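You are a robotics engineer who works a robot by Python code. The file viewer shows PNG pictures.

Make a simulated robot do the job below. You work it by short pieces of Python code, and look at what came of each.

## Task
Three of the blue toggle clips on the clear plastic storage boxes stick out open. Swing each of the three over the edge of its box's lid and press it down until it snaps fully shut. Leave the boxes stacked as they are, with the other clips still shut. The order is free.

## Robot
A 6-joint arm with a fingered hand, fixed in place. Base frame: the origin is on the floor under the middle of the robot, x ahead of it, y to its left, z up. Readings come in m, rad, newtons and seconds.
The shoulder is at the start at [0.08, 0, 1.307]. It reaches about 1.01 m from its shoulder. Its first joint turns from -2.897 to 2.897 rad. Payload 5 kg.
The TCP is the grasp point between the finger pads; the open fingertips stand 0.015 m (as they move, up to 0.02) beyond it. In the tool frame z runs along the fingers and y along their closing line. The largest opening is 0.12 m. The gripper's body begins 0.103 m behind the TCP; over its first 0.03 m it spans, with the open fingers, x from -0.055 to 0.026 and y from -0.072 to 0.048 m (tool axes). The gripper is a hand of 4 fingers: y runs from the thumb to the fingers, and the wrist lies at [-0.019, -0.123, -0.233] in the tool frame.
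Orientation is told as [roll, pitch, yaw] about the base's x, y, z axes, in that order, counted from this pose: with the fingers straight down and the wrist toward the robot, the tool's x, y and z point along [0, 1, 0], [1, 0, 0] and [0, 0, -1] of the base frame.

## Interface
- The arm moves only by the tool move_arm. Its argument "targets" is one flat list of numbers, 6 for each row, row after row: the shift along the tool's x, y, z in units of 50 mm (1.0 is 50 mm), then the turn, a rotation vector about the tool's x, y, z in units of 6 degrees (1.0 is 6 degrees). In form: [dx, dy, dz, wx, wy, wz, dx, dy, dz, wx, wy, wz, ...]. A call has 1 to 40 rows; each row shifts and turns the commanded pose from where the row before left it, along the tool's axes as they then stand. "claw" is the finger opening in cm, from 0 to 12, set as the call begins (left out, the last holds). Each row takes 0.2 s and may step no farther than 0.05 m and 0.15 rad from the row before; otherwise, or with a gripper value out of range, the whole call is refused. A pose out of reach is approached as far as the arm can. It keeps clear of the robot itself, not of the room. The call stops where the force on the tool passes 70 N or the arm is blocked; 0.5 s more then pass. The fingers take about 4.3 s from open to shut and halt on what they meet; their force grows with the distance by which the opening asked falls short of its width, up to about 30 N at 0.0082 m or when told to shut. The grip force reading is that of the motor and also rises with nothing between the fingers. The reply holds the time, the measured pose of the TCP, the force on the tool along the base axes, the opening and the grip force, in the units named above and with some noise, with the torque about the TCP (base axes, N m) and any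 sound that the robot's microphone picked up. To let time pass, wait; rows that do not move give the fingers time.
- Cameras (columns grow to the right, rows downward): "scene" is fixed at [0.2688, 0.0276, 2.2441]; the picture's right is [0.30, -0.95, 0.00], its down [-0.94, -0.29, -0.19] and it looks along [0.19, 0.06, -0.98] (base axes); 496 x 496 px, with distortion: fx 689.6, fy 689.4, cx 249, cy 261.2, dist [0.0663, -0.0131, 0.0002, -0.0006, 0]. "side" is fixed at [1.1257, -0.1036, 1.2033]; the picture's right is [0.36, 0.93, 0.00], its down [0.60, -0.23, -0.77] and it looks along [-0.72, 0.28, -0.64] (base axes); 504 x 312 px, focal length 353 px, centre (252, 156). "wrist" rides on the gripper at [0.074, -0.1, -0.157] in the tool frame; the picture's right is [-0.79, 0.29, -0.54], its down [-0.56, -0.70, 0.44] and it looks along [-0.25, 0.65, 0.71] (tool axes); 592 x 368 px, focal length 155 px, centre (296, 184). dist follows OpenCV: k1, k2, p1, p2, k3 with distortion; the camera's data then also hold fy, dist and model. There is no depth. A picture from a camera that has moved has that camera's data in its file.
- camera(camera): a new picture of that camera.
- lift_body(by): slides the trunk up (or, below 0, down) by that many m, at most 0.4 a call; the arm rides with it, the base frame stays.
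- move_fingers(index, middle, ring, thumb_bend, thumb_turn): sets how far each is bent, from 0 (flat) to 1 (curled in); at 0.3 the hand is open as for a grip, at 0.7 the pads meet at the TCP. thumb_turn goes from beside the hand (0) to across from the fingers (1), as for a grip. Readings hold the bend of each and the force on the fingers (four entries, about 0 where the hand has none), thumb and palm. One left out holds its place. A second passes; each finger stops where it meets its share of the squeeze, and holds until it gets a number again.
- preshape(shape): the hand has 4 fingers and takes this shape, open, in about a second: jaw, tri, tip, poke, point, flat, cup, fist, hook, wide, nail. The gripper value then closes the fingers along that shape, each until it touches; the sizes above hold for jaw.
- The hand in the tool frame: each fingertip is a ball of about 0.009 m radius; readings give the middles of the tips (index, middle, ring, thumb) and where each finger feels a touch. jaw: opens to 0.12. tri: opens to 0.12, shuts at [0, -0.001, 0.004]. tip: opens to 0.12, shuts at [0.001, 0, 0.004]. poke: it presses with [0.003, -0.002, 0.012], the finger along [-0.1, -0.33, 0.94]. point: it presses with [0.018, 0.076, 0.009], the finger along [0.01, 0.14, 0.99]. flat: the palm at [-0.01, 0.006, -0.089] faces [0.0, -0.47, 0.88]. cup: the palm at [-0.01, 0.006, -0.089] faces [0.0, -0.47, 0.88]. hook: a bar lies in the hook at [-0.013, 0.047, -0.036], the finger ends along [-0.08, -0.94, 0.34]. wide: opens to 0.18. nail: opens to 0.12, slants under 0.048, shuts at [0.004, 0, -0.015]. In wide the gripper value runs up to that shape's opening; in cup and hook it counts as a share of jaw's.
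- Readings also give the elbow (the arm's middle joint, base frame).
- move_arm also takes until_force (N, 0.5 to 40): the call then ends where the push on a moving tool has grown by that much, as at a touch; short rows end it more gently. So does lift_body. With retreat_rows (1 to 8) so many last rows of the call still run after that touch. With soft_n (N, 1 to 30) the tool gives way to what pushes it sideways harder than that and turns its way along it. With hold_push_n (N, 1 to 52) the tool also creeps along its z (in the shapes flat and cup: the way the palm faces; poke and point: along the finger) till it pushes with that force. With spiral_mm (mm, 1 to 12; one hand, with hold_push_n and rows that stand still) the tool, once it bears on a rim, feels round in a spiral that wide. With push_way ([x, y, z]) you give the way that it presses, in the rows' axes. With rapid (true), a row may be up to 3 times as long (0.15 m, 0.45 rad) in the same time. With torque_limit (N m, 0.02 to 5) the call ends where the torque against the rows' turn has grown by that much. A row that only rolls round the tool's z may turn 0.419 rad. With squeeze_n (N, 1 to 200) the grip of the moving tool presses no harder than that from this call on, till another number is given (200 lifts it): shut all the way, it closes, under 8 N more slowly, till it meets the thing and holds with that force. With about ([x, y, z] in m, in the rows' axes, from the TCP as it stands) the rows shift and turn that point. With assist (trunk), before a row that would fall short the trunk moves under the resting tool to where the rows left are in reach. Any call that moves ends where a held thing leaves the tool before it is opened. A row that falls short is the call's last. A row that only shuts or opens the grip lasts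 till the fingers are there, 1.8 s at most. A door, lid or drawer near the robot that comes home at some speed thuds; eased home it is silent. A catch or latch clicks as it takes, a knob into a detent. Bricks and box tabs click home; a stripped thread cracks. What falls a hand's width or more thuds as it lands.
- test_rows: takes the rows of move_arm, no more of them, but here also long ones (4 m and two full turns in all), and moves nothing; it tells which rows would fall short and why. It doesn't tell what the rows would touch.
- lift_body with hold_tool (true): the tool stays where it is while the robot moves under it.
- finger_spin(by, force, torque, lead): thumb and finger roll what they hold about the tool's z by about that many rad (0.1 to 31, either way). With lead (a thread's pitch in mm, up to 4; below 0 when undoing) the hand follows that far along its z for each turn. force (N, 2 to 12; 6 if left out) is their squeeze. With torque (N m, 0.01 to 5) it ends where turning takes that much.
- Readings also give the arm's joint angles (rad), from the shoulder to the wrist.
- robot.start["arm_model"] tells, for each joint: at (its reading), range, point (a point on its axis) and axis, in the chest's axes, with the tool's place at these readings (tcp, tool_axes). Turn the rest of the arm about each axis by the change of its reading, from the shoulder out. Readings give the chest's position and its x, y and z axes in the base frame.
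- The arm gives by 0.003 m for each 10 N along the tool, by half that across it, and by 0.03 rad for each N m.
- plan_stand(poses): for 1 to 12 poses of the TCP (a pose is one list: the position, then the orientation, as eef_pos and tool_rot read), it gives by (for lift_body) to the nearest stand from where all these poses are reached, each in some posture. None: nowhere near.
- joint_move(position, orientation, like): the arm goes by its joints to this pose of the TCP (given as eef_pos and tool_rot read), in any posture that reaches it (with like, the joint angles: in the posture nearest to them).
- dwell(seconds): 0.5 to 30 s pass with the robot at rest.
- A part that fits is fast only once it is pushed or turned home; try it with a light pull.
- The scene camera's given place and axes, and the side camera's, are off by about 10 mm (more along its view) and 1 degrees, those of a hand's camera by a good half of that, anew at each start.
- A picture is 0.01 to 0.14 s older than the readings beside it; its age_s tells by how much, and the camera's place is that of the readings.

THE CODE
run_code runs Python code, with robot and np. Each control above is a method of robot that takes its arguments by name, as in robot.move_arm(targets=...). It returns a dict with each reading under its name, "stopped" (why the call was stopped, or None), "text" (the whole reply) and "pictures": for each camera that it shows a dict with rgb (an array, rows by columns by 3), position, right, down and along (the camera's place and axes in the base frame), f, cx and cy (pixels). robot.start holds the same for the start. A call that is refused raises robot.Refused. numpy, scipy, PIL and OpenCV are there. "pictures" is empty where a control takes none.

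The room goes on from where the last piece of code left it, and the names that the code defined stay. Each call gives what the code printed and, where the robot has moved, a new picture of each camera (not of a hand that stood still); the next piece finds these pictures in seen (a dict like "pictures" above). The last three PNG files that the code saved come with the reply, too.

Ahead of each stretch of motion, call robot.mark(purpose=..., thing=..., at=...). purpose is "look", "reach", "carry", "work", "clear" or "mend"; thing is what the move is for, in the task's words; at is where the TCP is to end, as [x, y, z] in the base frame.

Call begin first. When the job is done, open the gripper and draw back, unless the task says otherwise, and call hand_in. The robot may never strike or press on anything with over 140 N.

Request:
begin()

```text
The code runs in /workdir/runs/start0.
time: 0.0
eef_pos: [0.4065, 0.2925, 0.856]
tool_rot: [-0.001, 0.001, 0.0]
wrist_force: [-0.2, 0.4, -0.2]
torque: [0.0, 0.0, 0.0]
grip_width: 0.1196
gripper_force: 0.0
shape: jaw
bend: [0.3, 0.3, 0.3, 0.3, 0.97]
finger forces: [0.0, 0.0, 0.1, 0.0, 0.0, 0.1]
fingertips: [[0.0081, 0.0679, 0.004], [-0.0136, 0.0689, 0.0047], [-0.0361, 0.0691, 0.0002], [0.0004, -0.0695, 0.0026]]
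joint angles: [-0.927, 0.04, 0.0, 2.225, -0.518, -1.806, 0.684]
elbow: [0.1112, 0.0418, 0.9007]
trunk travel left (down, up): [-0.586, 0.254]
chest position: [0.0005, 0.0005, 1.3059]
chest axes: [[1.0, -0.0002, 0.0], [0.0002, 1.0, -0.0001], [0.0, 0.0001, 1.0]]
at 0 s; pictures: scene, wrist, side
```

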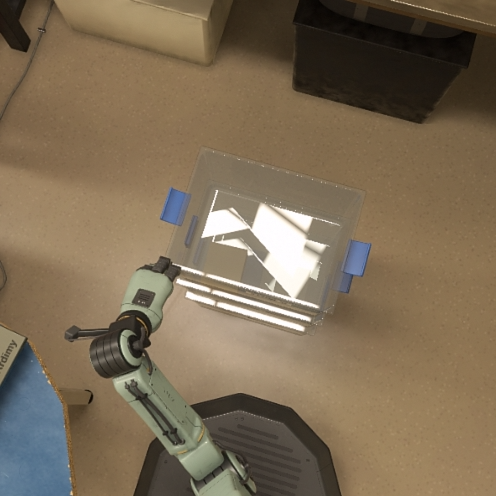

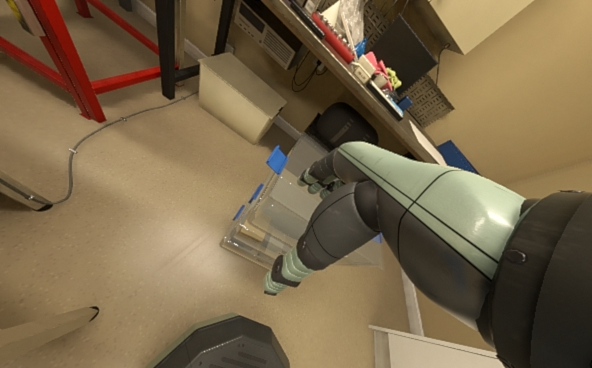

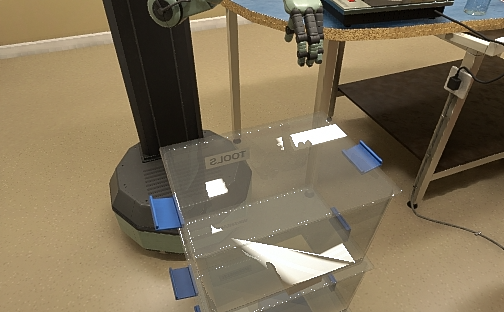

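```python
from PIL import Image
import cv2
st=robot.start
print(st.keys())
print(st['arm_model'])
for k,p in st['pictures'].items():
    print(k,{a:b for a,b in p.items() if a!='rgb'},p['rgb'].shape)
def crop(p,box,s,name):
    im=Image.fromarray(np.asarray(p['rgb']).astype(np.uint8)).crop(box)
    im=im.resize((im.width*s,im.height*s),Image.BICUBIC); im.save(name)
P=st['pictures']
crop(P['scene'],(140,130,390,350),4,'a.png')
crop(P['side'],(130,100,410,312),4,'b.png')
crop(P['wrist'],(200,120,400,300),5,'c.png')
```

```text
dict_keys(['stopped', 'text', 'time', 'eef_pos', 'tool_rot', 'wrist_force', 'torque', 'grip_width', 'gripper_force', 'shape', 'bend', 'finger forces', 'fingertips', 'joint angles', 'elbow', 'trunk travel left (down, up)', 'chest position', 'chest axes', 'pictures', 'arm_model'])
{'at': [-0.92747, 0.03962, 0.0, 2.22582, -0.51766, -1.80694, 0.68469], 'range': [[-2.86234, 2.86234], [-1.15192, 2.16421], [0.0, 0.0], [0.03491, 2.56563], [-2.86234, 2.86234], [-2.00713, 2.00713], [-3.00197, 3.00197]], 'point': [[0.08, -0.0001, 0.1051], [0.08, -0.0001, 0.0001], [0.0829, 0.0038, -0.122], [0.1128, 0.0438, -0.4052], [0.1778, 0.1305, -0.3653], [0.2843, 0.2725, -0.2174], [0.3264, 0.2726, -0.2733]], 'axis': [[0.0, 0.0001, -1.0], [0.8001, -0.5998, 0.0], [0.0, 0.0, 0.0], [0.8001, -0.5998, 0.0], [0.4608, 0.6147, 0.6401], [0.5053, -0.7747, 0.3801], [0.6015, 0.0004, -0.7989]], 'slides': [False, False, False, False, False, False, False], 'tcp': [0.4072, 0.2921, -0.4504], 'tool_axes': [[-0.0002, 1.0, 0.0004], [1.0, 0.0002, -0.0004], [-0.0004, 0.0004, -1.0]]}
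scene {'position': array([0.2688, 0.0276, 2.2441]), 'right': array([ 0.2991, -0.9542,  0.    ]), 'down': array([-0.9361, -0.2934, -0.1941]), 'along': array([ 0.1852,  0.0581, -0.981 ]), 'f': 689.6, 'cx': 249.0, 'cy': 261.2, 'fy': 689.4, 'dist': array([ 0.0663, -0.0131,  0.0002, -0.0006,  0.    ]), 'model': 'radial', 'age_s': 0.087} (496, 496, 3)
wrist {'position': array([0.3075, 0.3665, 1.0141]), 'right': array([ 0.2893, -0.7896,  0.5411]), 'down': array([-0.7004, -0.5599, -0.4426]), 'along': array([ 0.6525, -0.251 , -0.715 ]), 'f': 155.1, 'cx': 296.0, 'cy': 184.0, 'age_s': 0.1} (368, 592, 3)
side {'position': array([ 1.1257, -0.1036,  1.2033]), 'right': array([0.3595, 0.9331, 0.    ]), 'down': array([ 0.5987, -0.2307, -0.767 ]), 'along': array([-0.7157,  0.2758, -0.6416]), 'f': 353.3, 'cx': 252.0, 'cy': 156.0, 'age_s': 0.099} (312, 504, 3)
at 0 s; pictures: a.png, b.png, c.png
```

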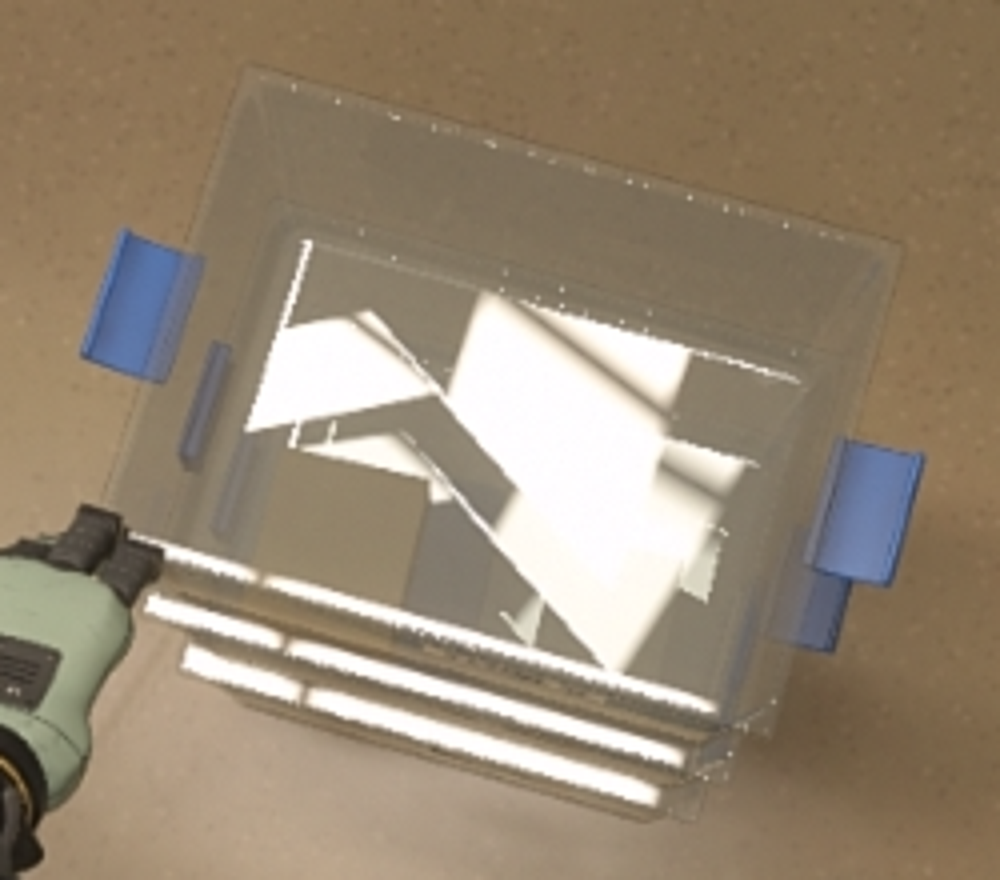

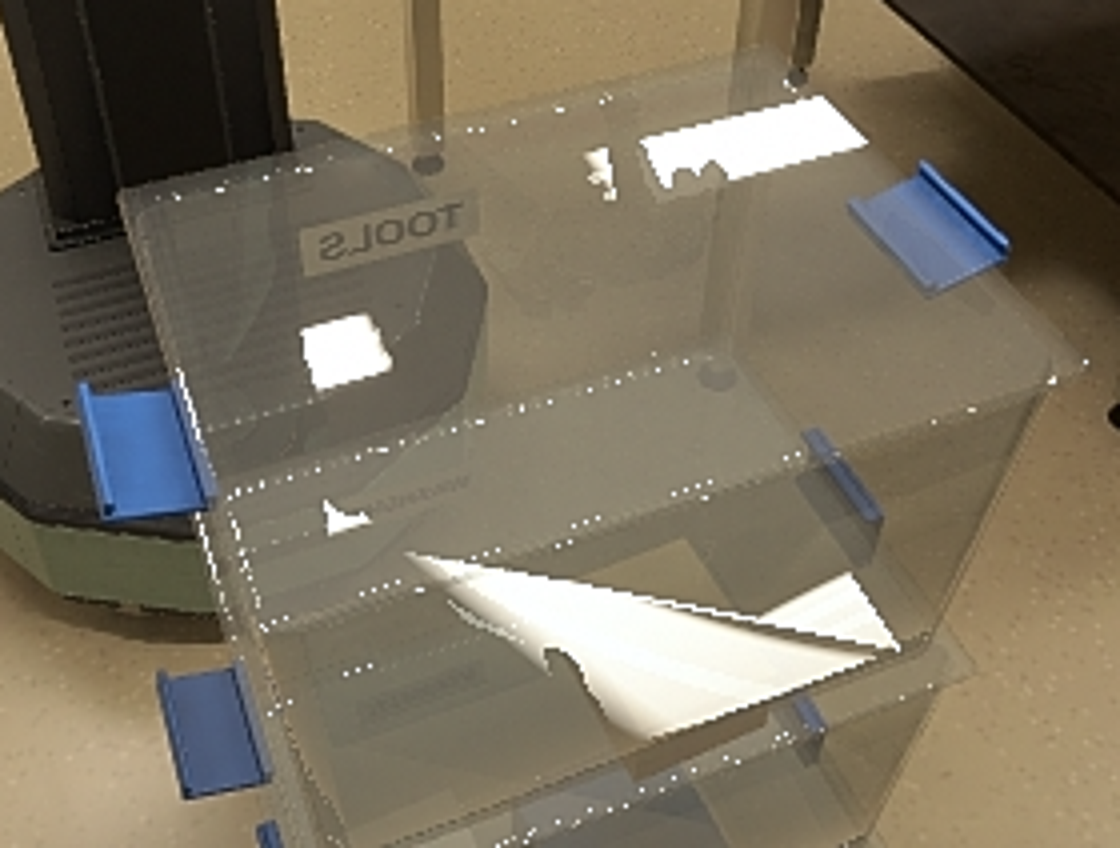

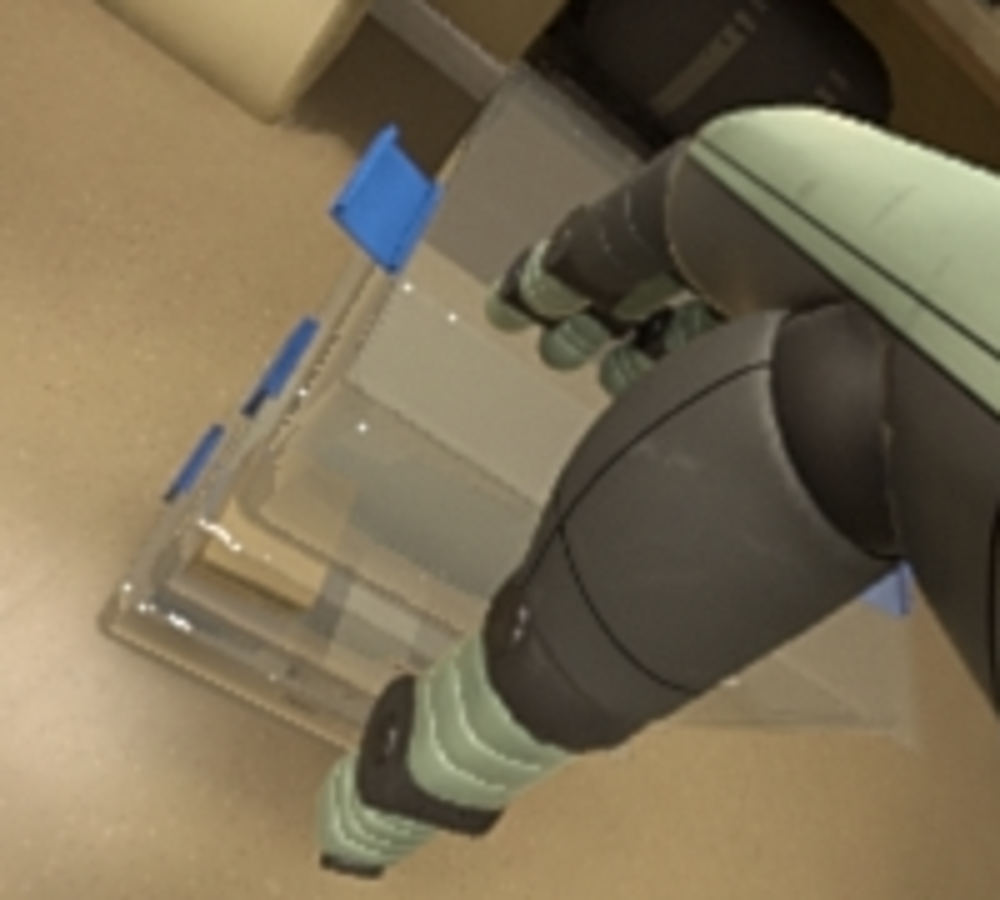

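```python
def avg(cam,n=8):
    ps=[robot.camera(camera=cam) for _ in range(n)]
    ps=[p['pictures'][cam] for p in ps]
    p=dict(ps[-1]); p['rgb']=np.mean([np.asarray(q['rgb'],float) for q in ps],0)
    return p
A={c:avg(c) for c in ['scene','side','wrist']}
from PIL import ImageDraw
def tile(p,box,s,step=5):
    im=Image.fromarray(np.clip(np.asarray(p['rgb']),0,255).astype(np.uint8)).crop(box)
    im=im.resize((im.width*s,im.height*s),Image.BICUBIC)
    d=ImageDraw.Draw(im)
    for u in range(box[0],box[2]):
        if u%step==0:
            x=(u-box[0]+.5)*s; d.line([x,0,x,8],fill='yellow'); d.text((x-8,9),str(u),fill='yellow')
    for v in range(box[1],box[3]):
        if v%step==0:
            y=(v-box[1]+.5)*s; d.line([0,y,8,y],fill='yellow'); d.text((9,y-5),str(v),fill='yellow')
    return im
def hcat(ims,name):
    W=sum(i.width for i in ims);H=max(i.height for i in ims)
    o=Image.new('RGB',(W,H));x=0
    for i in ims:o.paste(i,(x,0));x+=i.width
    o.save(name)
hcat([tile(A['scene'],(155,180,205,255),12),tile(A['scene'],(328,230,378,305),12)],'a.png')
hcat([tile(A['side'],(143,188,208,312),8),tile(A['side'],(325,132,390,256),8)],'b.png')
hcat([tile(A['wrist'],(225,138,305,228),11)],'c.png')
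print(robot.camera(camera='side')['text'])
```

```text
taken
at 0 s; pictures: a.png, b.png, c.png
```

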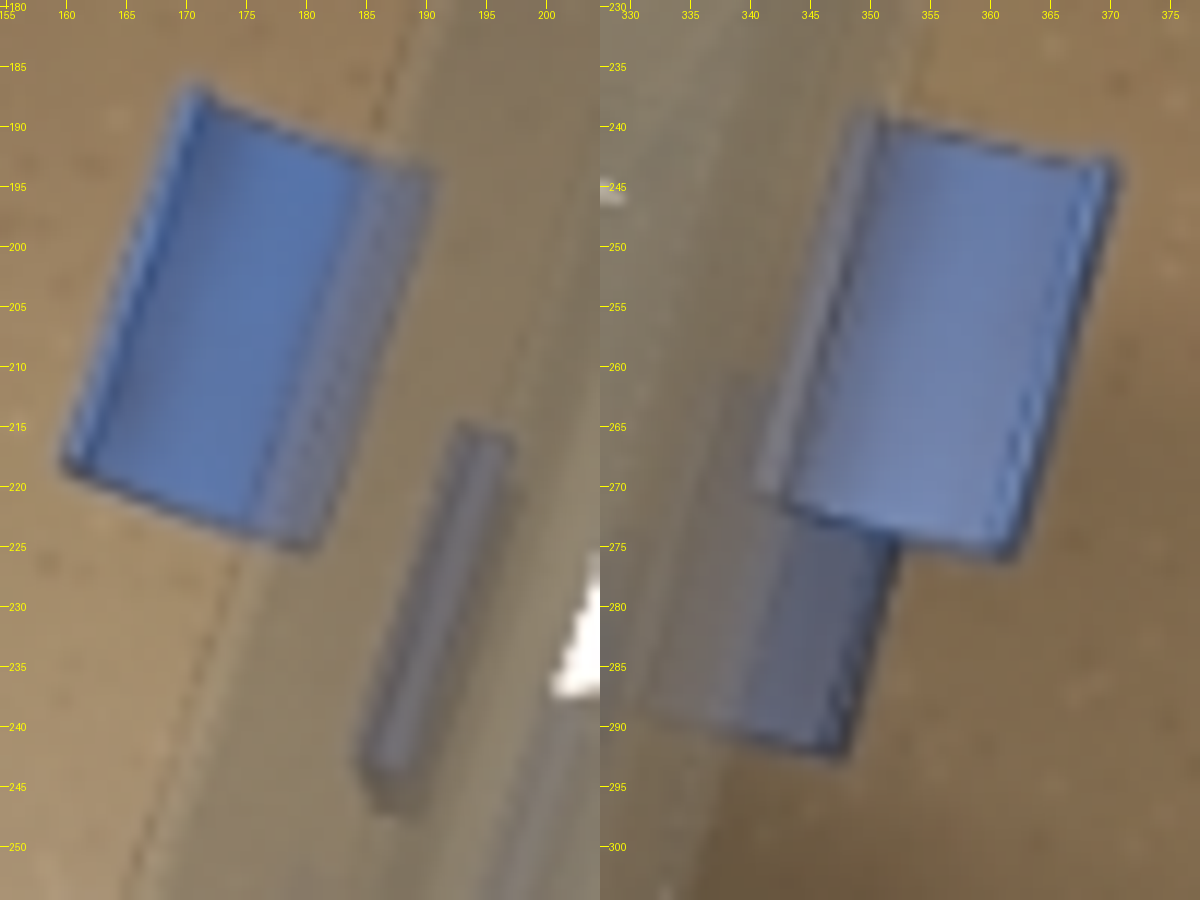

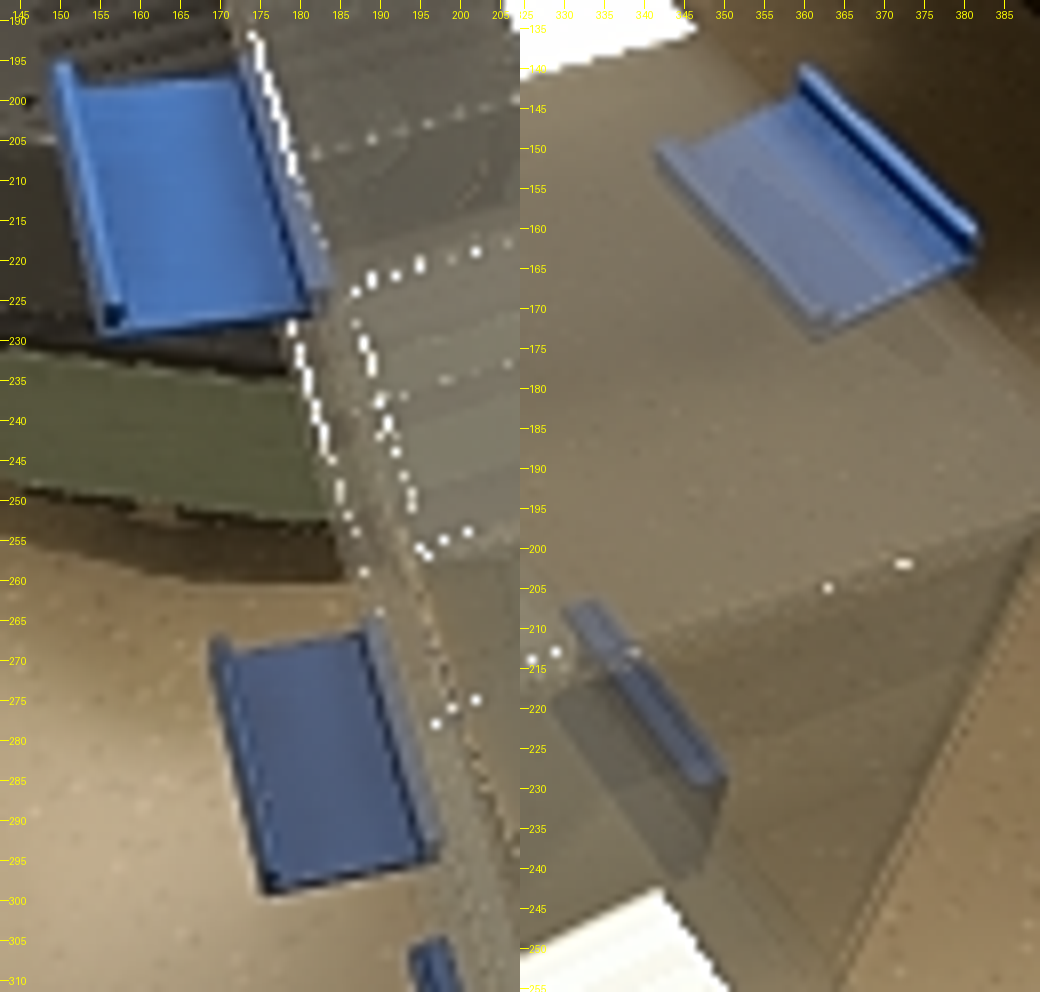

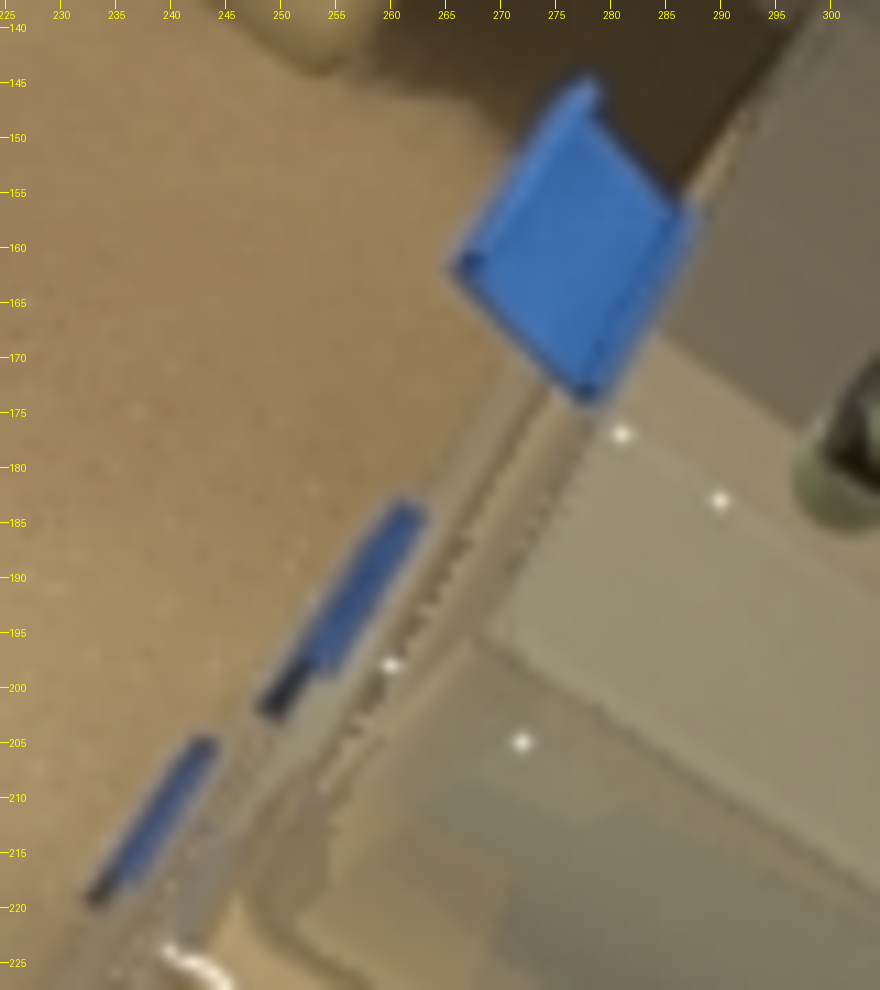

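```python
def ray(p,u,v):
    u=u+.5;v=v+.5
    x=(u-p['cx'])/p['f'];y=(v-p['cy'])/p.get('fy',p['f'])
    if 'dist' in p:
        K=np.array([[p['f'],0,p['cx']],[0,p['fy'],p['cy']],[0,0,1]])
        x,y=cv2.undistortPoints(np.array([[[u,v]]],float),K,np.asarray(p['dist'],float))[0,0]
    d=x*np.asarray(p['right'])+y*np.asarray(p['down'])+np.asarray(p['along'])
    return np.asarray(p['position']),d/np.linalg.norm(d)
def proj(p,X):
    X=np.atleast_2d(X)-np.asarray(p['position'])
    z=X@p['along'];x=X@p['right']/z;y=X@p['down']/z
    if 'dist' in p:
        k1,k2,p1,p2,k3=p['dist'];r2=x*x+y*y;g=1+k1*r2+k2*r2*r2+k3*r2**3
        x,y=x*g+2*p1*x*y+p2*(r2+2*x*x),y*g+p1*(r2+2*y*y)+2*p2*x*y
    return np.c_[x*p['f']+p['cx']-.5,y*p.get('fy',p['f'])+p['cy']-.5]
def tri(obs):
    M=np.zeros((3,3));b=np.zeros(3);R=[ray(*o) for o in obs]
    for o,d in R:
        Q=np.eye(3)-np.outer(d,d);M+=Q;b+=Q@o
    X=np.linalg.solve(M,b)
    return X,[round(float(np.linalg.norm(np.cross(X-o,d))),4) for o,d in R]
np.set_printoptions(precision=4,suppress=True,linewidth=150)
S,D,W=A['scene'],A['side'],A['wrist']
pts={
'TL lip far':[(S,170.6,186.5),(D,381.3,159.3),(W,278,144.5)],
'TL lip near':[(S,160.3,217),(D,360,139.5),(W,267,160)],
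'TL hinge far':[(S,189.5,193),(D,362,172),(W,287,157)],
'TL hinge near':[(S,179,225),(D,343,150.5),(W,278,173.5)],
'TR lip far':[(S,369.8,242.6),(D,156.6,225.5)],
'TR lip near':[(S,361.5,275),(D,150,195)],
'TR hinge far':[(S,349.8,239),(D,181.7,225.5)],
'TR hinge near':[(S,341.8,271),(D,173.5,195.5)],
'MR lip near':[(S,347.5,292),(D,169.8,267)],
'MR hinge near':[(S,331,288.5),(D,189,265.5)],
'ML top far':[(S,195,215),(D,348.5,229),(W,262,183.5)],
'ML top near':[(S,186.5,243.5),(D,332.3,207),(W,253.5,198.5)],
'ML bot near':[(S,187.5,247),(D,329,219),(W,249,202.5)],
'lid far left':[(S,202,145.5),(D,402,190)],
'lid near right':[(S,333,313.5),(D,159.5,147)],
}
for k,o in pts.items(): print(k,*tri(o))
def enh(p,box,s,step=10,lo=50,hi=170):
    q=dict(p);q['rgb']=(np.asarray(p['rgb'],float)-lo)*255/(hi-lo);return tile(q,box,s,step)
enh(S,(150,135,380,345),5).save('a.png')
enh(D,(140,100,410,312),5).save('b.png')
```

```text
TL lip far [0.6798 0.3558 0.7039] [0.013, 0.0125, 0.0011]
TL lip near [0.6025 0.3558 0.7024] [0.013, 0.0117, 0.0019]
TL hinge far [0.6822 0.311  0.6837] [0.0112, 0.0115, 0.0008]
TL hinge near [0.6025 0.3114 0.6832] [0.0128, 0.0136, 0.0008]
TR lip far [ 0.6842 -0.125   0.6996] [0.0084, 0.0084]
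TR lip near [ 0.6055 -0.1257  0.7017] [0.0097, 0.0097]
TR hinge far [ 0.6843 -0.0812  0.6804] [0.0078, 0.0078]
TR hinge near [ 0.6054 -0.0821  0.6838] [0.0097, 0.0097]
MR lip near [ 0.6058 -0.1267  0.4525] [0.0123, 0.0123]
MR hinge near [ 0.6058 -0.083   0.4345] [0.0135, 0.0135]
ML top far [0.6817 0.3152 0.4872] [0.0137, 0.0136, 0.0005]
ML top near [0.6027 0.3135 0.4876] [0.0152, 0.0155, 0.0004]
ML bot near [0.6031 0.3143 0.4388] [0.014, 0.0127, 0.0013]
lid far left [0.7894 0.3114 0.7311] [0.0129, 0.0129]
lid near right [ 0.4981 -0.0851  0.73  ] [0.0107, 0.0107]
at 0 s; pictures: a.png, b.png
```

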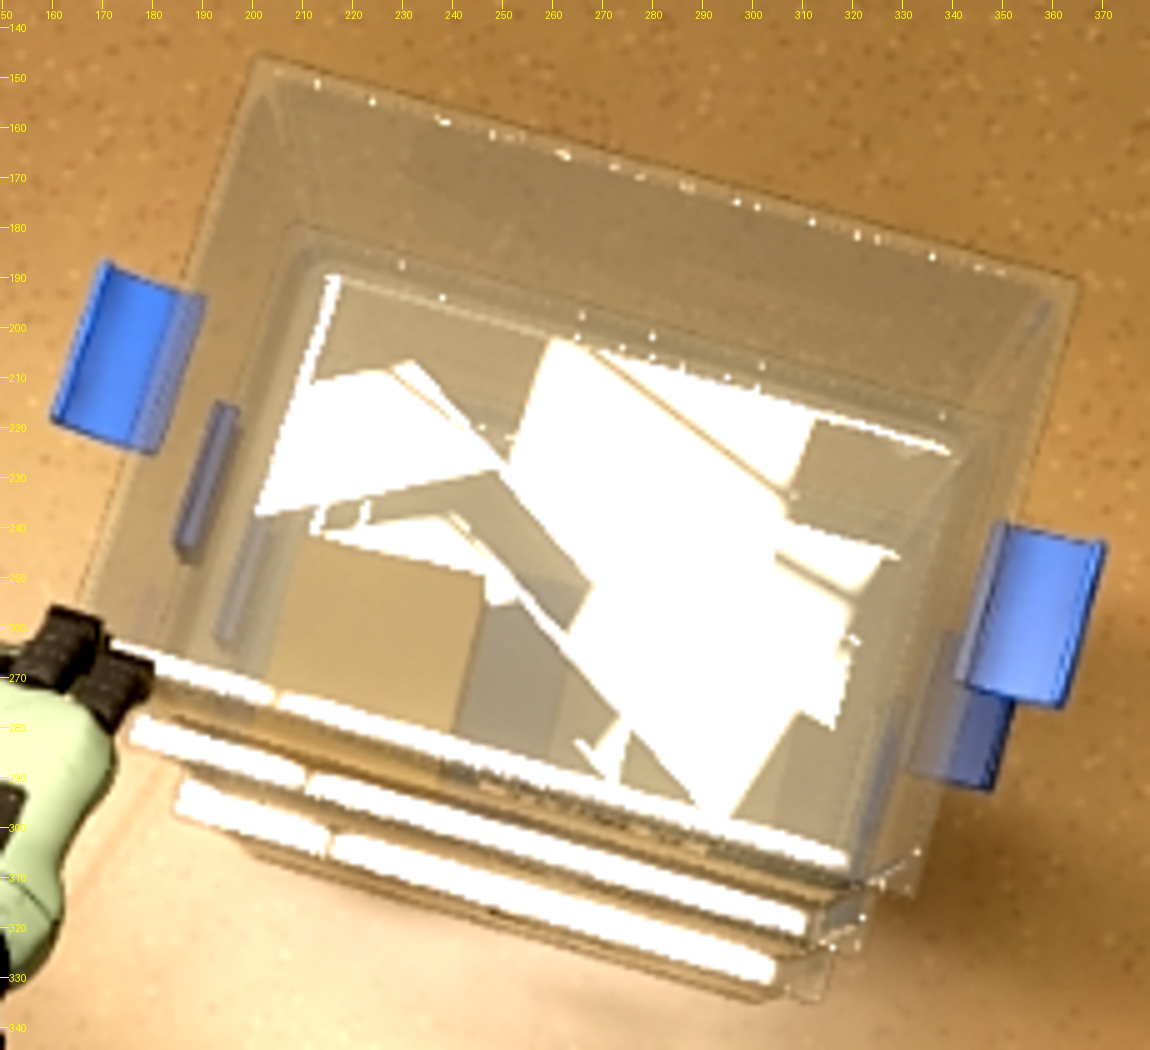

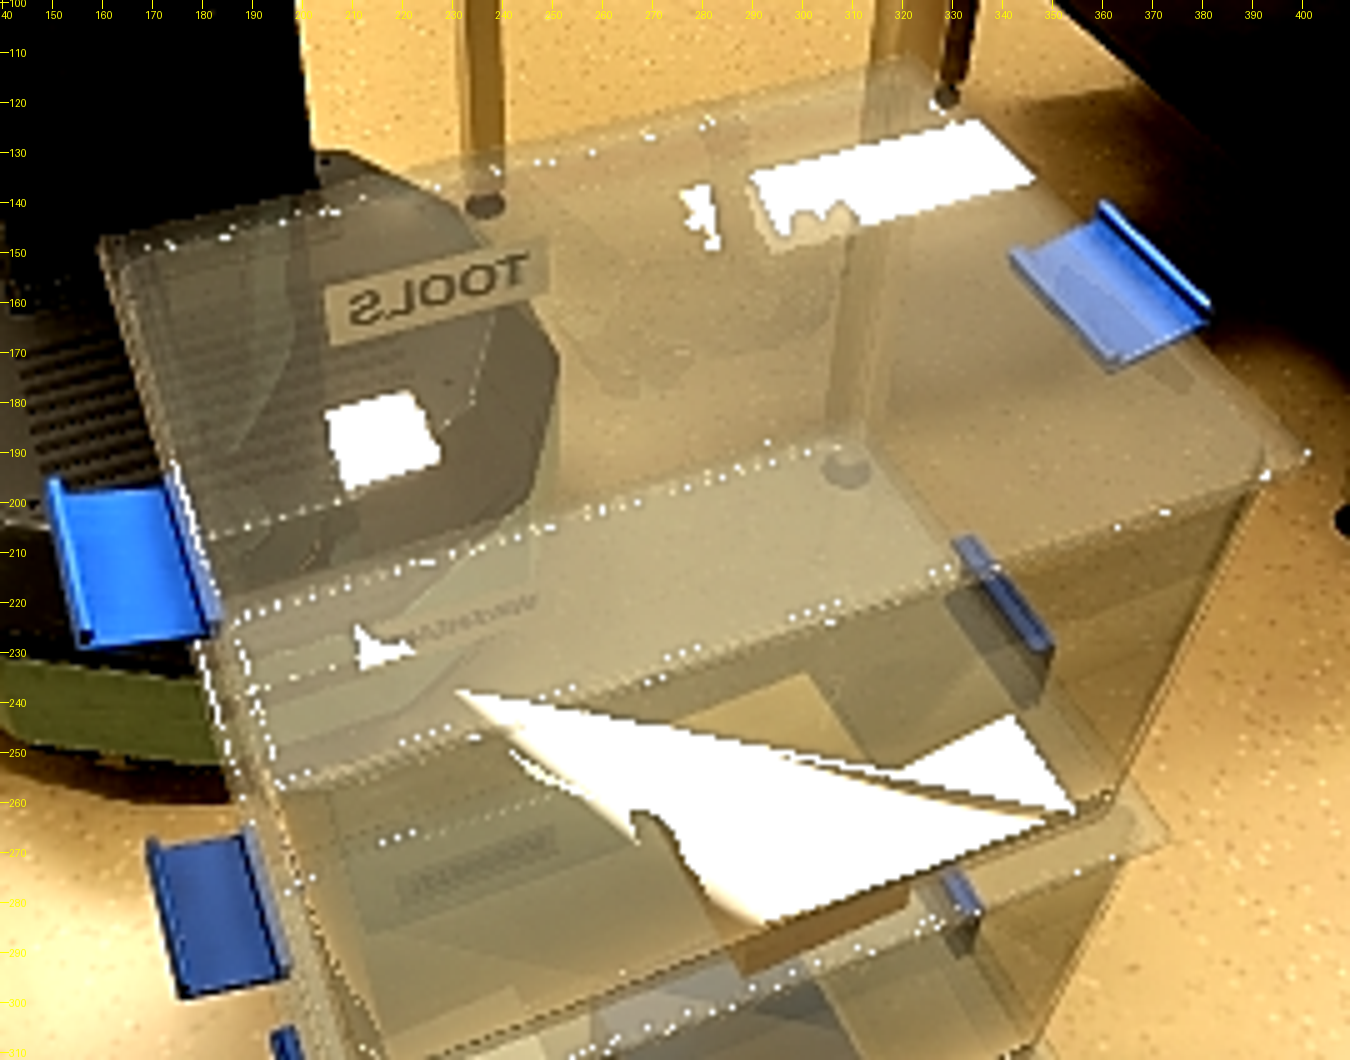

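```python
from scipy.spatial.transform import Rotation as Ro, Slerp
from scipy.optimize import least_squares
R0=np.array([[0,1,0],[1,0,0],[0,0,-1.]]).T
def Rof(rpy): return Ro.from_euler('xyz',rpy).as_matrix()@R0
def rpyof(R): return Ro.from_matrix(R@R0.T).as_euler('xyz')
def pose(r): return np.array(r['eef_pos']),Rof(r['tool_rot'])
def tips(r):
    p,R=pose(r); return p+np.array(r['fingertips'])@R.T
def marks(im,box,s,uv,col='red',r=4):
    d=ImageDraw.Draw(im)
    for u,v in uv:
        x=(u-box[0]+.5)*s;y=(v-box[1]+.5)*s;d.ellipse([x-r,y-r,x+r,y+r],outline=col)
    return im
T=tips(st)
b1=(275,0,345,80);b2=(250,150,350,310)
hcat([marks(tile(D,b1,10),b1,10,proj(D,T)),marks(tile(W,b2,5,10),b2,5,proj(W,T))],'a.png')
print(proj(D,T),proj(W,T))
def onz(p,u,v,z):
    o,d=ray(p,u,v);return o+d*(z-o[2])/d[2]
for uv in [(25,335),(62,400),(72,470)]: print('table',onz(S,*uv,0.75))
print('leg',tri([(S,90,397),(D,329,119)]))
AM=st['arm_model']
def fk(q,chest):
    pts=np.array(AM['point'],float);ax=np.array(AM['axis'],float);tcp=np.array(AM['tcp'],float);R=np.array(AM['tool_axes'],float).T
    for i in range(7):
        n=np.linalg.norm(ax[i])
        if n<.5: continue
        M=Ro.from_rotvec(ax[i]/n*(q[i]-AM['at'][i])).as_matrix();c=pts[i].copy()
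        pts[i+1:]=(pts[i+1:]-c)@M.T+c;ax[i+1:]=ax[i+1:]@M.T;tcp=M@(tcp-c)+c;R=M@R
    return tcp+chest,R,pts+chest
def ik(p,R,q0,chest):
    def f(q):
        t,Q,_=fk(q,chest);return np.r_[t-p,.3*Ro.from_matrix(Q@R.T).as_rotvec(),1e-4*(q-q0)]
    s=least_squares(f,q0);return s.x,np.linalg.norm(s.fun[:6])
q0=np.array(st['joint angles'])
for name,p,rpy,dz in [('TL',[.643,.39,.67],[-65,0,20],-.18),('TL',[.643,.32,.725],[-65,0,20],-.18),('TL',[.643,.39,.67],[-75,0,20],-.2),('mid',[.62,.11,.85],[0,0,0],-.18),('TR',[.643,-.16,.67],[70,0,-20],-.18),('TR',[.643,-.09,.725],[70,0,-20],-.18),('MR',[.643,-.16,.42],[70,0,-20],-.18),('MR',[.643,-.16,.42],[70,0,-20],-.28)]:
    ch=np.array([0,0,1.306+dz]);q,e=ik(np.array(p),Rof(np.radians(rpy)),q0,ch);_,_,pp=fk(q,ch)
    print(name,q,round(e,4),'elbow',pp[3],'wrist',pp[5],'finger',Rof(np.radians(rpy))@[-.1,-.33,.94])
```

```text
[[314.4169  61.4937]
 [306.0925  63.4707]
 [297.3502  63.2166]
 [285.4948  39.3375]] [[303.5747 178.2217]
 [314.0281 185.7114]
 [326.388  192.1587]
 [274.8971 276.6636]]
table [0.2523 0.525  0.75  ]
table [0.1476 0.4016 0.75  ]
table [0.0218 0.3318 0.75  ]
leg (array([0.1901, 0.4771, 0.4696]), [0.078, 0.078])
TL [-0.9588  0.8477 -0.      0.5409 -1.2444 -1.4317  0.4182] 0.0 elbow [0.27   0.2708 0.8857] wrist [0.458  0.5386 0.7861] finger [-0.0043 -0.9531 -0.3066]
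TL [-0.8919  0.5985 -0.      1.1722 -1.2029 -1.4992  0.0342] 0.0 elbow [0.244  0.2034 0.8115] wrist [0.458  0.4686 0.8411] finger [-0.0043 -0.9531 -0.3066]
TL [-0.9795  0.9851 -0.      0.2082 -1.3873 -1.4549  0.5258] 0.0048 elbow [0.281  0.2994 0.9133] wrist [0.4491 0.5499 0.7521] finger [ 0.0093 -0.9904 -0.1467]
mid [-0.2139  0.5355  0.      2.1457 -0.1441 -2.0423  0.106 ] 0.0 elbow [0.3155 0.0512 0.7957] wrist [0.497  0.0905 1.0829] finger [-0.33 -0.1  -0.94]
TR [ 0.7279  0.2918  0.      1.3462  1.2639 -1.3049 -0.0655] 0.0 elbow [ 0.1951 -0.1026  0.7473] wrist [ 0.4502 -0.3299  0.7314] finger [-0.0197  0.9108 -0.4155]
TR [ 0.6121  0.1888  0.      1.651   1.1771 -1.2665  0.1728] 0.0 elbow [ 0.1737 -0.0657  0.7334] wrist [ 0.4503 -0.2599  0.7864] finger [-0.0197  0.9108 -0.4155]
MR [ 0.711   0.5606  0.      0.2081  1.5882 -1.0559 -0.9859] 0.0477 elbow [ 0.2689 -0.1626  0.8018] wrist [ 0.4268 -0.2986  0.5306] finger [-0.0197  0.9108 -0.4155]
MR [ 0.7278  0.4642  0.      0.6033  1.4588 -1.1826 -0.6554] 0.0 elbow [ 0.2419 -0.1443  0.6793] wrist [ 0.4502 -0.3298  0.4814] finger [-0.0197  0.9108 -0.4155]
at 0 s; pictures: a.png
```

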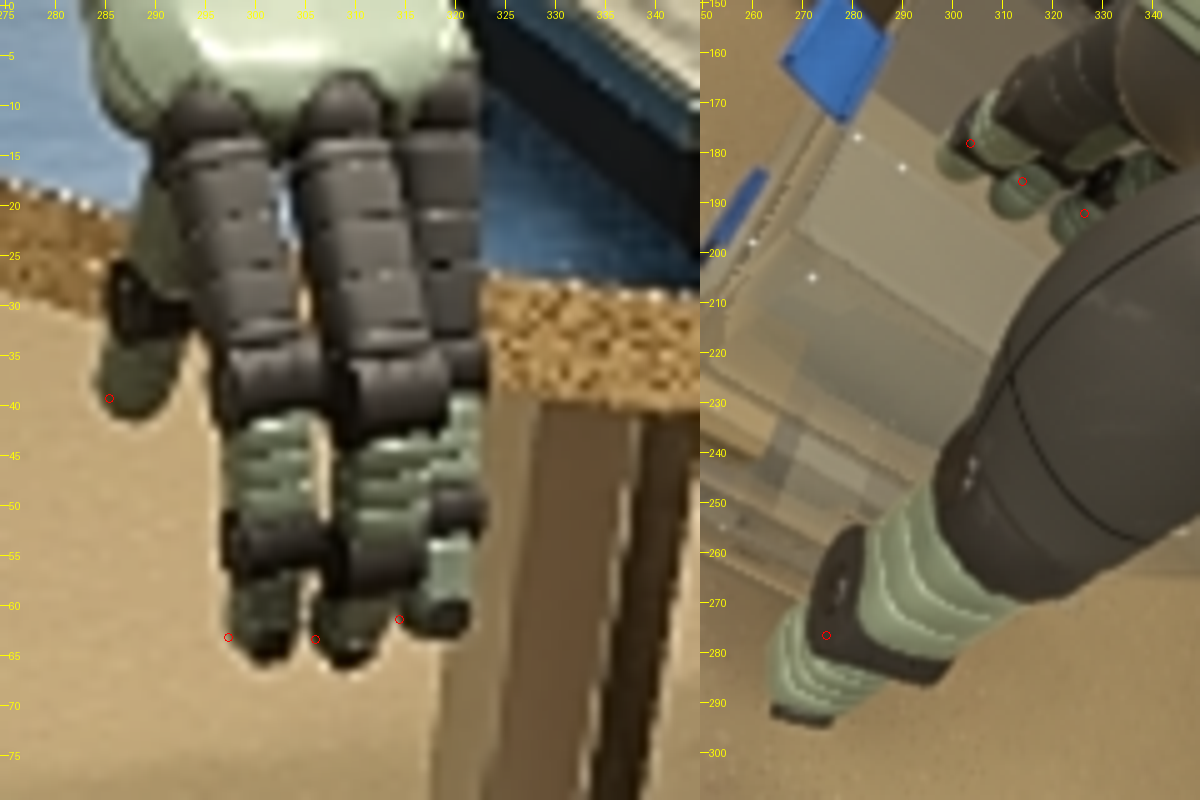

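```python
def corr(p,c):
    q=dict(p);M=np.array([p['right'],p['down'],p['along']]).T
    q['position']=np.asarray(p['position'])+M@c[:3];M2=M@Ro.from_rotvec(c[3:]).as_matrix()
    q['right'],q['down'],q['along']=M2.T;return q
# model: cx,cy,yaw,halfy(hinge),zh,pitch,halfw,L,lip,angTL,angTR,angMR,lidx,lidy,lidz
m0=np.array([.643,.115,0,.197,.683,.247,.04,.047,.008,1.35,1.35,1.35,.146,.198,.05])
def W2(m,loc):
    c,s=np.cos(m[2]),np.sin(m[2]);return np.array([m[0]+c*loc[0]-s*loc[1],m[1]+s*loc[0]+c*loc[1],loc[2]])
def clip(m,side,lev,ang,e,r,n):
    return W2(m,[e*m[6],side*(m[3]+r*np.sin(ang)-n*np.cos(ang)),m[4]-lev*m[5]+r*np.cos(ang)+n*np.sin(ang)])
def mp(m,k):
    w=k.split()
    if w[0]=='lid': return W2(m,[m[12]*(1 if w[1]=='far' else -1),m[13]*(1 if w[2]=='left' else -1),m[4]+m[14]-(m[5] if len(w)>3 else 0)])
    side=1 if w[0][1]=='L' else -1;lev='TMB'.index(w[0][0]);ang={'TL':m[9],'TR':m[10],'MR':m[11]}.get(w[0],0);e=1 if w[2]=='far' else -1
    r,n={'lip':(m[7],m[8]),'top':(m[7]+.002,m[8]/2-.001),'hinge':(0,0),'bot':(0,0),'edge':(m[7]+.002,-.0015)}[w[1]]
    return clip(m,side,lev,ang,e,r,n)
OB=[]
for k,o in pts.items():
    for p,u,v in o: OB.append((k,0 if p is S else 1 if p is D else 2,p,u,v))
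OB+= [('lid far right',0,S,365.5,190),('lid near left',1,D,321,110.5),('MR lip far',1,D,176,296.5),('MR hinge far',1,D,196,294),('lid far left mid',1,D,373.5,267),('BL top far',2,W,243.3,205),('BL top near',2,W,236,217.5),('BL bot near',2,W,233,219.5),('BR top near',1,D,196,305),('BL top far',1,D,334,282),('TL edge far',1,D,381.5,164),('TR edge far',1,D,155.3,229.8),('MR edge far',1,D,175.3,299.3),('TL edge near',2,W,265.3,162.3)]
KN=[(T[i],1,D,*uv) for i,uv in enumerate([(317.8,58.9),(309.3,61.8),(300.7,61.3),(288.3,37)])]
def fit(x0=None):
    sg=np.r_[[.007,.007,.012],[.012]*3,[.007,.007,.012],[.012]*3,[.004,.004,.006],[.007]*3]
    def f(x):
        m=x[:15];c=x[15:].reshape(3,6);r=[]
        for k,i,p,u,v in OB: r+=list((proj(corr(p,c[i]),mp(m,k))[0]-[u,v])/.7)
        for X,i,p,u,v in KN: r+=list((proj(corr(p,c[i]),X)[0]-[u,v])/1.)
        return np.r_[r,x[15:]/sg]
    s=least_squares(f,np.r_[m0,np.zeros(18)] if x0 is None else x0,x_scale=.01)
    C=np.linalg.inv(s.jac.T@s.jac)
    print('m',s.x[:15]);print('sd',np.sqrt(np.diag(C))[:15]);print(s.x[15:].reshape(3,6));print('rms',np.sqrt(np.mean(s.fun[:-18]**2)))
    for j,o in enumerate(OB):
        if np.abs(s.fun[2*j:2*j+2]).max()>2: print(o[0],o[1],s.fun[2*j:2*j+2]*.7)
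    return s.x
X=fit();m=X[:15];CC=X[15:].reshape(3,6)
for uv in [(240,8),(275,18),(330,28),(400,26),(450,22),(500,18)]: print('table',onz(corr(D,CC[1]),*uv,0.75))
```

```text
m [0.6483 0.1166 0.0094 0.197  0.6841 0.2422 0.0396 0.0458 0.0058 1.3205 1.3047 1.3428 0.1478 0.1962 0.0441]
sd [0.0036 0.0025 0.0059 0.0015 0.0028 0.0023 0.0004 0.0007 0.0011 0.033  0.035  0.0444 0.0013 0.0016 0.0014]
[[-0.0071 -0.0009 -0.0002  0.0066 -0.0016  0.0091]
 [ 0.0009  0.0067  0.0034  0.0041 -0.0108  0.0029]
 [-0.0012 -0.0029  0.0025  0.0028  0.0063 -0.0048]]
rms 0.7840626682885854
ML top near 1 [-1.5186  0.3391]
TL edge far 1 [ 0.771  -1.4282]
table [-0.2547  0.3657  0.75  ]
table [-0.0942  0.4474  0.75  ]
table [0.0723 0.5832 0.75  ]
table [0.1474 0.8192 0.75  ]
table [0.1815 1.0093 0.75  ]
table [0.2171 1.2076 0.75  ]
at 0 s; pictures: none, as the robot has not moved
```

```python
def rows_from(p,R,poses):
    out=[]
    for p2,R2 in poses:
        out+=list(R.T@(p2-p)/.05)+list(Ro.from_matrix(R.T@R2).as_rotvec()/np.radians(6));p,R=p2,R2
    return [float(x) for x in out]
def line(p,R,p2,R2,ds=.03,da=.11,ease=True):
    p2=np.array(p2,float);w=Ro.from_matrix(R2@R.T).as_rotvec()
    n=max(1,int(np.ceil(max(np.linalg.norm(p2-p)/ds,np.linalg.norm(w)/da))))
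    t=np.arange(1,n+1)/n
    if ease: t=t-.3*np.sin(2*np.pi*t)/(2*np.pi)
    return [(p+(p2-p)*s,Ro.from_rotvec(w*s).as_matrix()@R) for s in t]
RL=Rof(np.radians([-65,0,20]))
p,R=pose(st)
pre=np.array([.646,.398,.670])
rows=rows_from(p,R,line(p,R,pre+[0,0,.186],RL))
t=robot.test_rows(targets=rows);print(t['text'])
robot.mark(purpose='reach',thing='open blue clip on the left of the top box',at=pre.tolist())
r=robot.preshape(shape='poke');print(r['text'])
```

```text
every row is in reach
fingertips at the last pose, as now bent (base frame): [[0.711, 0.421, 0.848], [0.715, 0.411, 0.867], [0.717, 0.407, 0.889], [0.582, 0.372, 0.856]]
time: 1.6
eef_pos: [0.4063, 0.2926, 0.8562]
tool_rot: [-0.001, 0.001, 0.0]
wrist_force: [0.2, 0.5, -0.2]
torque: [0.01, -0.02, -0.01]
grip_width: 0.0002
gripper_force: 0.0
shape: poke
bend: [0.65, 0.92, 0.93, 1.0, 0.95]
finger forces: [0.0, 0.1, 0.0, 0.0, 0.0, 0.1]
fingertips: [[0.0025, 0.0097, 0.0063], [-0.0117, -0.0046, -0.0537], [-0.0325, -0.0096, -0.062], [0.0126, -0.0013, -0.0439]]
joint angles: [-0.929, 0.04, 0.0, 2.227, -0.518, -1.806, 0.684]
elbow: [0.1112, 0.0418, 0.9007]
trunk travel left (down, up): [-0.586, 0.254]
chest position: [0.0004, 0.0005, 1.3059]
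chest axes: [[1.0, 0.0, 0.0001], [0.0, 1.0, -0.0001], [-0.0001, 0.0001, 1.0]]
at 2 s; pictures: scene, wrist, side
```

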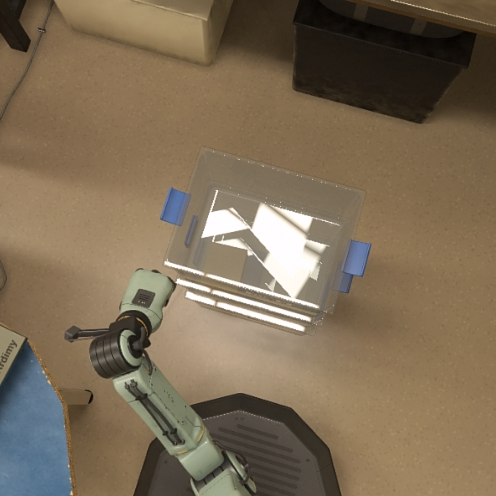

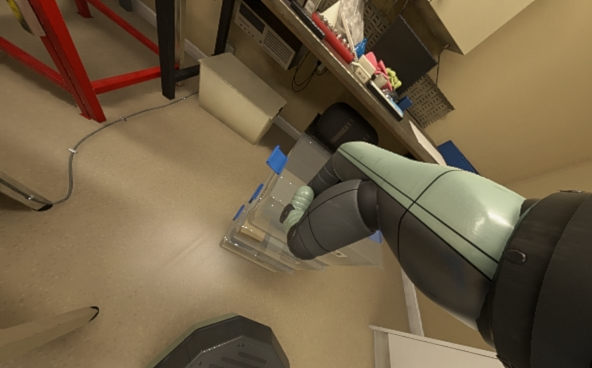

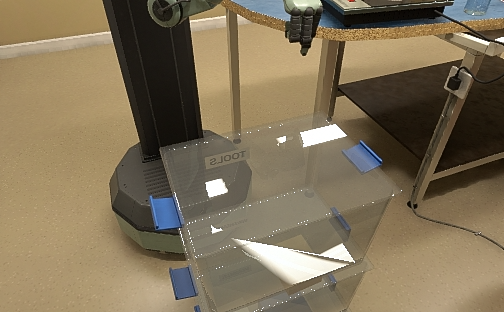

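```python
LOG=[]
def show(r):
    print({k:r.get(k) for k in ['time','stopped','eef_pos','tool_rot','wrist_force','finger forces','bend']},'tip',tips(r)[0])
    for l in r['text'].split('\n'):
        if l.split(':')[0] not in ('time','eef_pos','tool_rot','wrist_force','torque','grip_width','gripper_force','shape','bend','finger forces','fingertips','joint angles','elbow','trunk travel left (down, up)','chest position','chest axes'): print('  >>',l)
r=robot.move_arm(targets=rows);show(r)
LOG.append((r,{c:avg(c,4) for c in ['scene','side','wrist']}))
if not r['stopped']:
    r=robot.lift_body(by=-0.186);show(r);print(r['joint angles'],r['fingertips'])
    B={c:avg(c,6) for c in ['scene','side','wrist']};LOG.append((r,B))
```

```text
{'time': 4.4, 'stopped': None, 'eef_pos': [0.6479, 0.3974, 0.8577], 'tool_rot': [-1.136, 0.005, 0.346], 'wrist_force': [-0.2, -0.3, 0.0], 'finger forces': [0.1, 0.1, 0.0, 0.0, 0.0, 0.1], 'bend': [0.71, 0.93, 0.95, 1.0, 1.0]} tip [0.6494 0.3956 0.8514]
  >> joints allow a turn about the tool's z of: [0.0, -0.873]
{'time': 7.2, 'stopped': None, 'eef_pos': [0.6477, 0.3969, 0.6698], 'tool_rot': [-1.13, 0.003, 0.348], 'wrist_force': [-0.3, -1.5, -0.4], 'finger forces': [0.0, 0.0, 0.0, 0.0, 0.0, 0.0], 'bend': [0.71, 0.93, 0.95, 1.0, 1.0]} tip [0.6492 0.3951 0.6635]
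[-0.96, 0.902, 0.0, 0.452, -1.244, -1.422, 0.452] [[0.0048, 0.0008, 0.0047], [-0.012, -0.005, -0.0552], [-0.0324, -0.0096, -0.0647], [0.0081, -0.0038, -0.0487]]
at 7 s; pictures: scene, wrist, side
```

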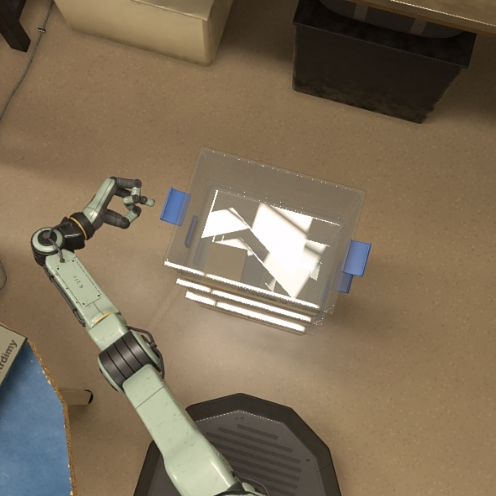

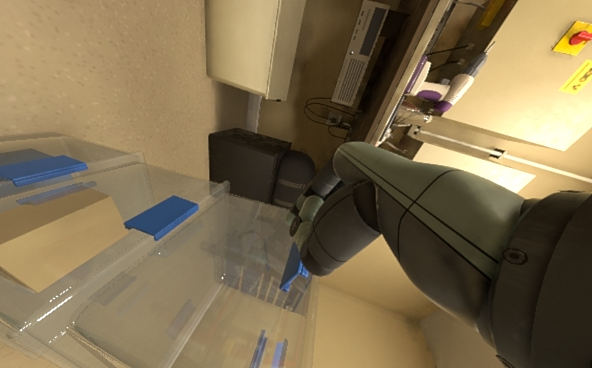

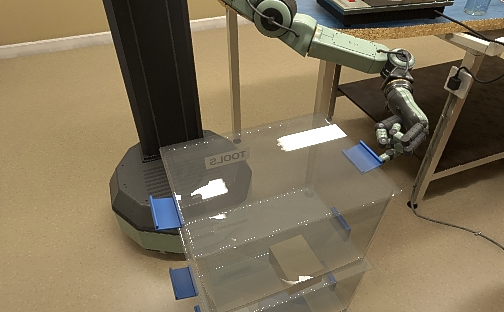

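```python
def wire(im,box,s,p,m,side,lev,ang,col='red'):
    d=ImageDraw.Draw(im)
    prof=[(-.003,-.0015),(m[7]+.002,-.0015),(m[7]+.002,m[8]+.001)]
    def L(a,b):
        uv=proj(p,np.array([a,b]));xy=(uv-box[:2]+.5)*s;d.line(xy.ravel().tolist(),fill=col)
    for e in (-1,1):
        for a,b in zip(prof,prof[1:]): L(clip(m,side,lev,ang,e,*a),clip(m,side,lev,ang,e,*b))
    for a in prof: L(clip(m,side,lev,ang,-1,*a),clip(m,side,lev,ang,1,*a))
def view(P,c,box,s,r=None,angs=None,step=10,w=True):
    i=['scene','side','wrist'].index(c);p=corr(P[c],CC[i]);im=tile(P[c],box,s,step)
    if w:
        angs=angs or {}
        for side in (1,-1):
            for lev in range(3):
                a=angs.get((side,lev),{(1,0):m[9],(-1,0):m[10],(-1,1):m[11]}.get((side,lev),0))
                wire(im,np.array(box),s,p,m,side,lev,a)
    if r is not None: marks(im,box,s,proj(p,tips(r)[:1]),'lime')
    return im
hcat([view(B,'scene',(125,175,200,250),8,r),view(B,'side',(335,115,410,190),8,r)],'a.png')
hcat([view(B,'wrist',(0,130,340,368),4,r)],'b.png')
hcat([view(LOG[0][1],'wrist',(0,130,340,368),4,LOG[0][0])],'c.png')
```

```text
at 7 s; pictures: a.png, b.png, c.png
```

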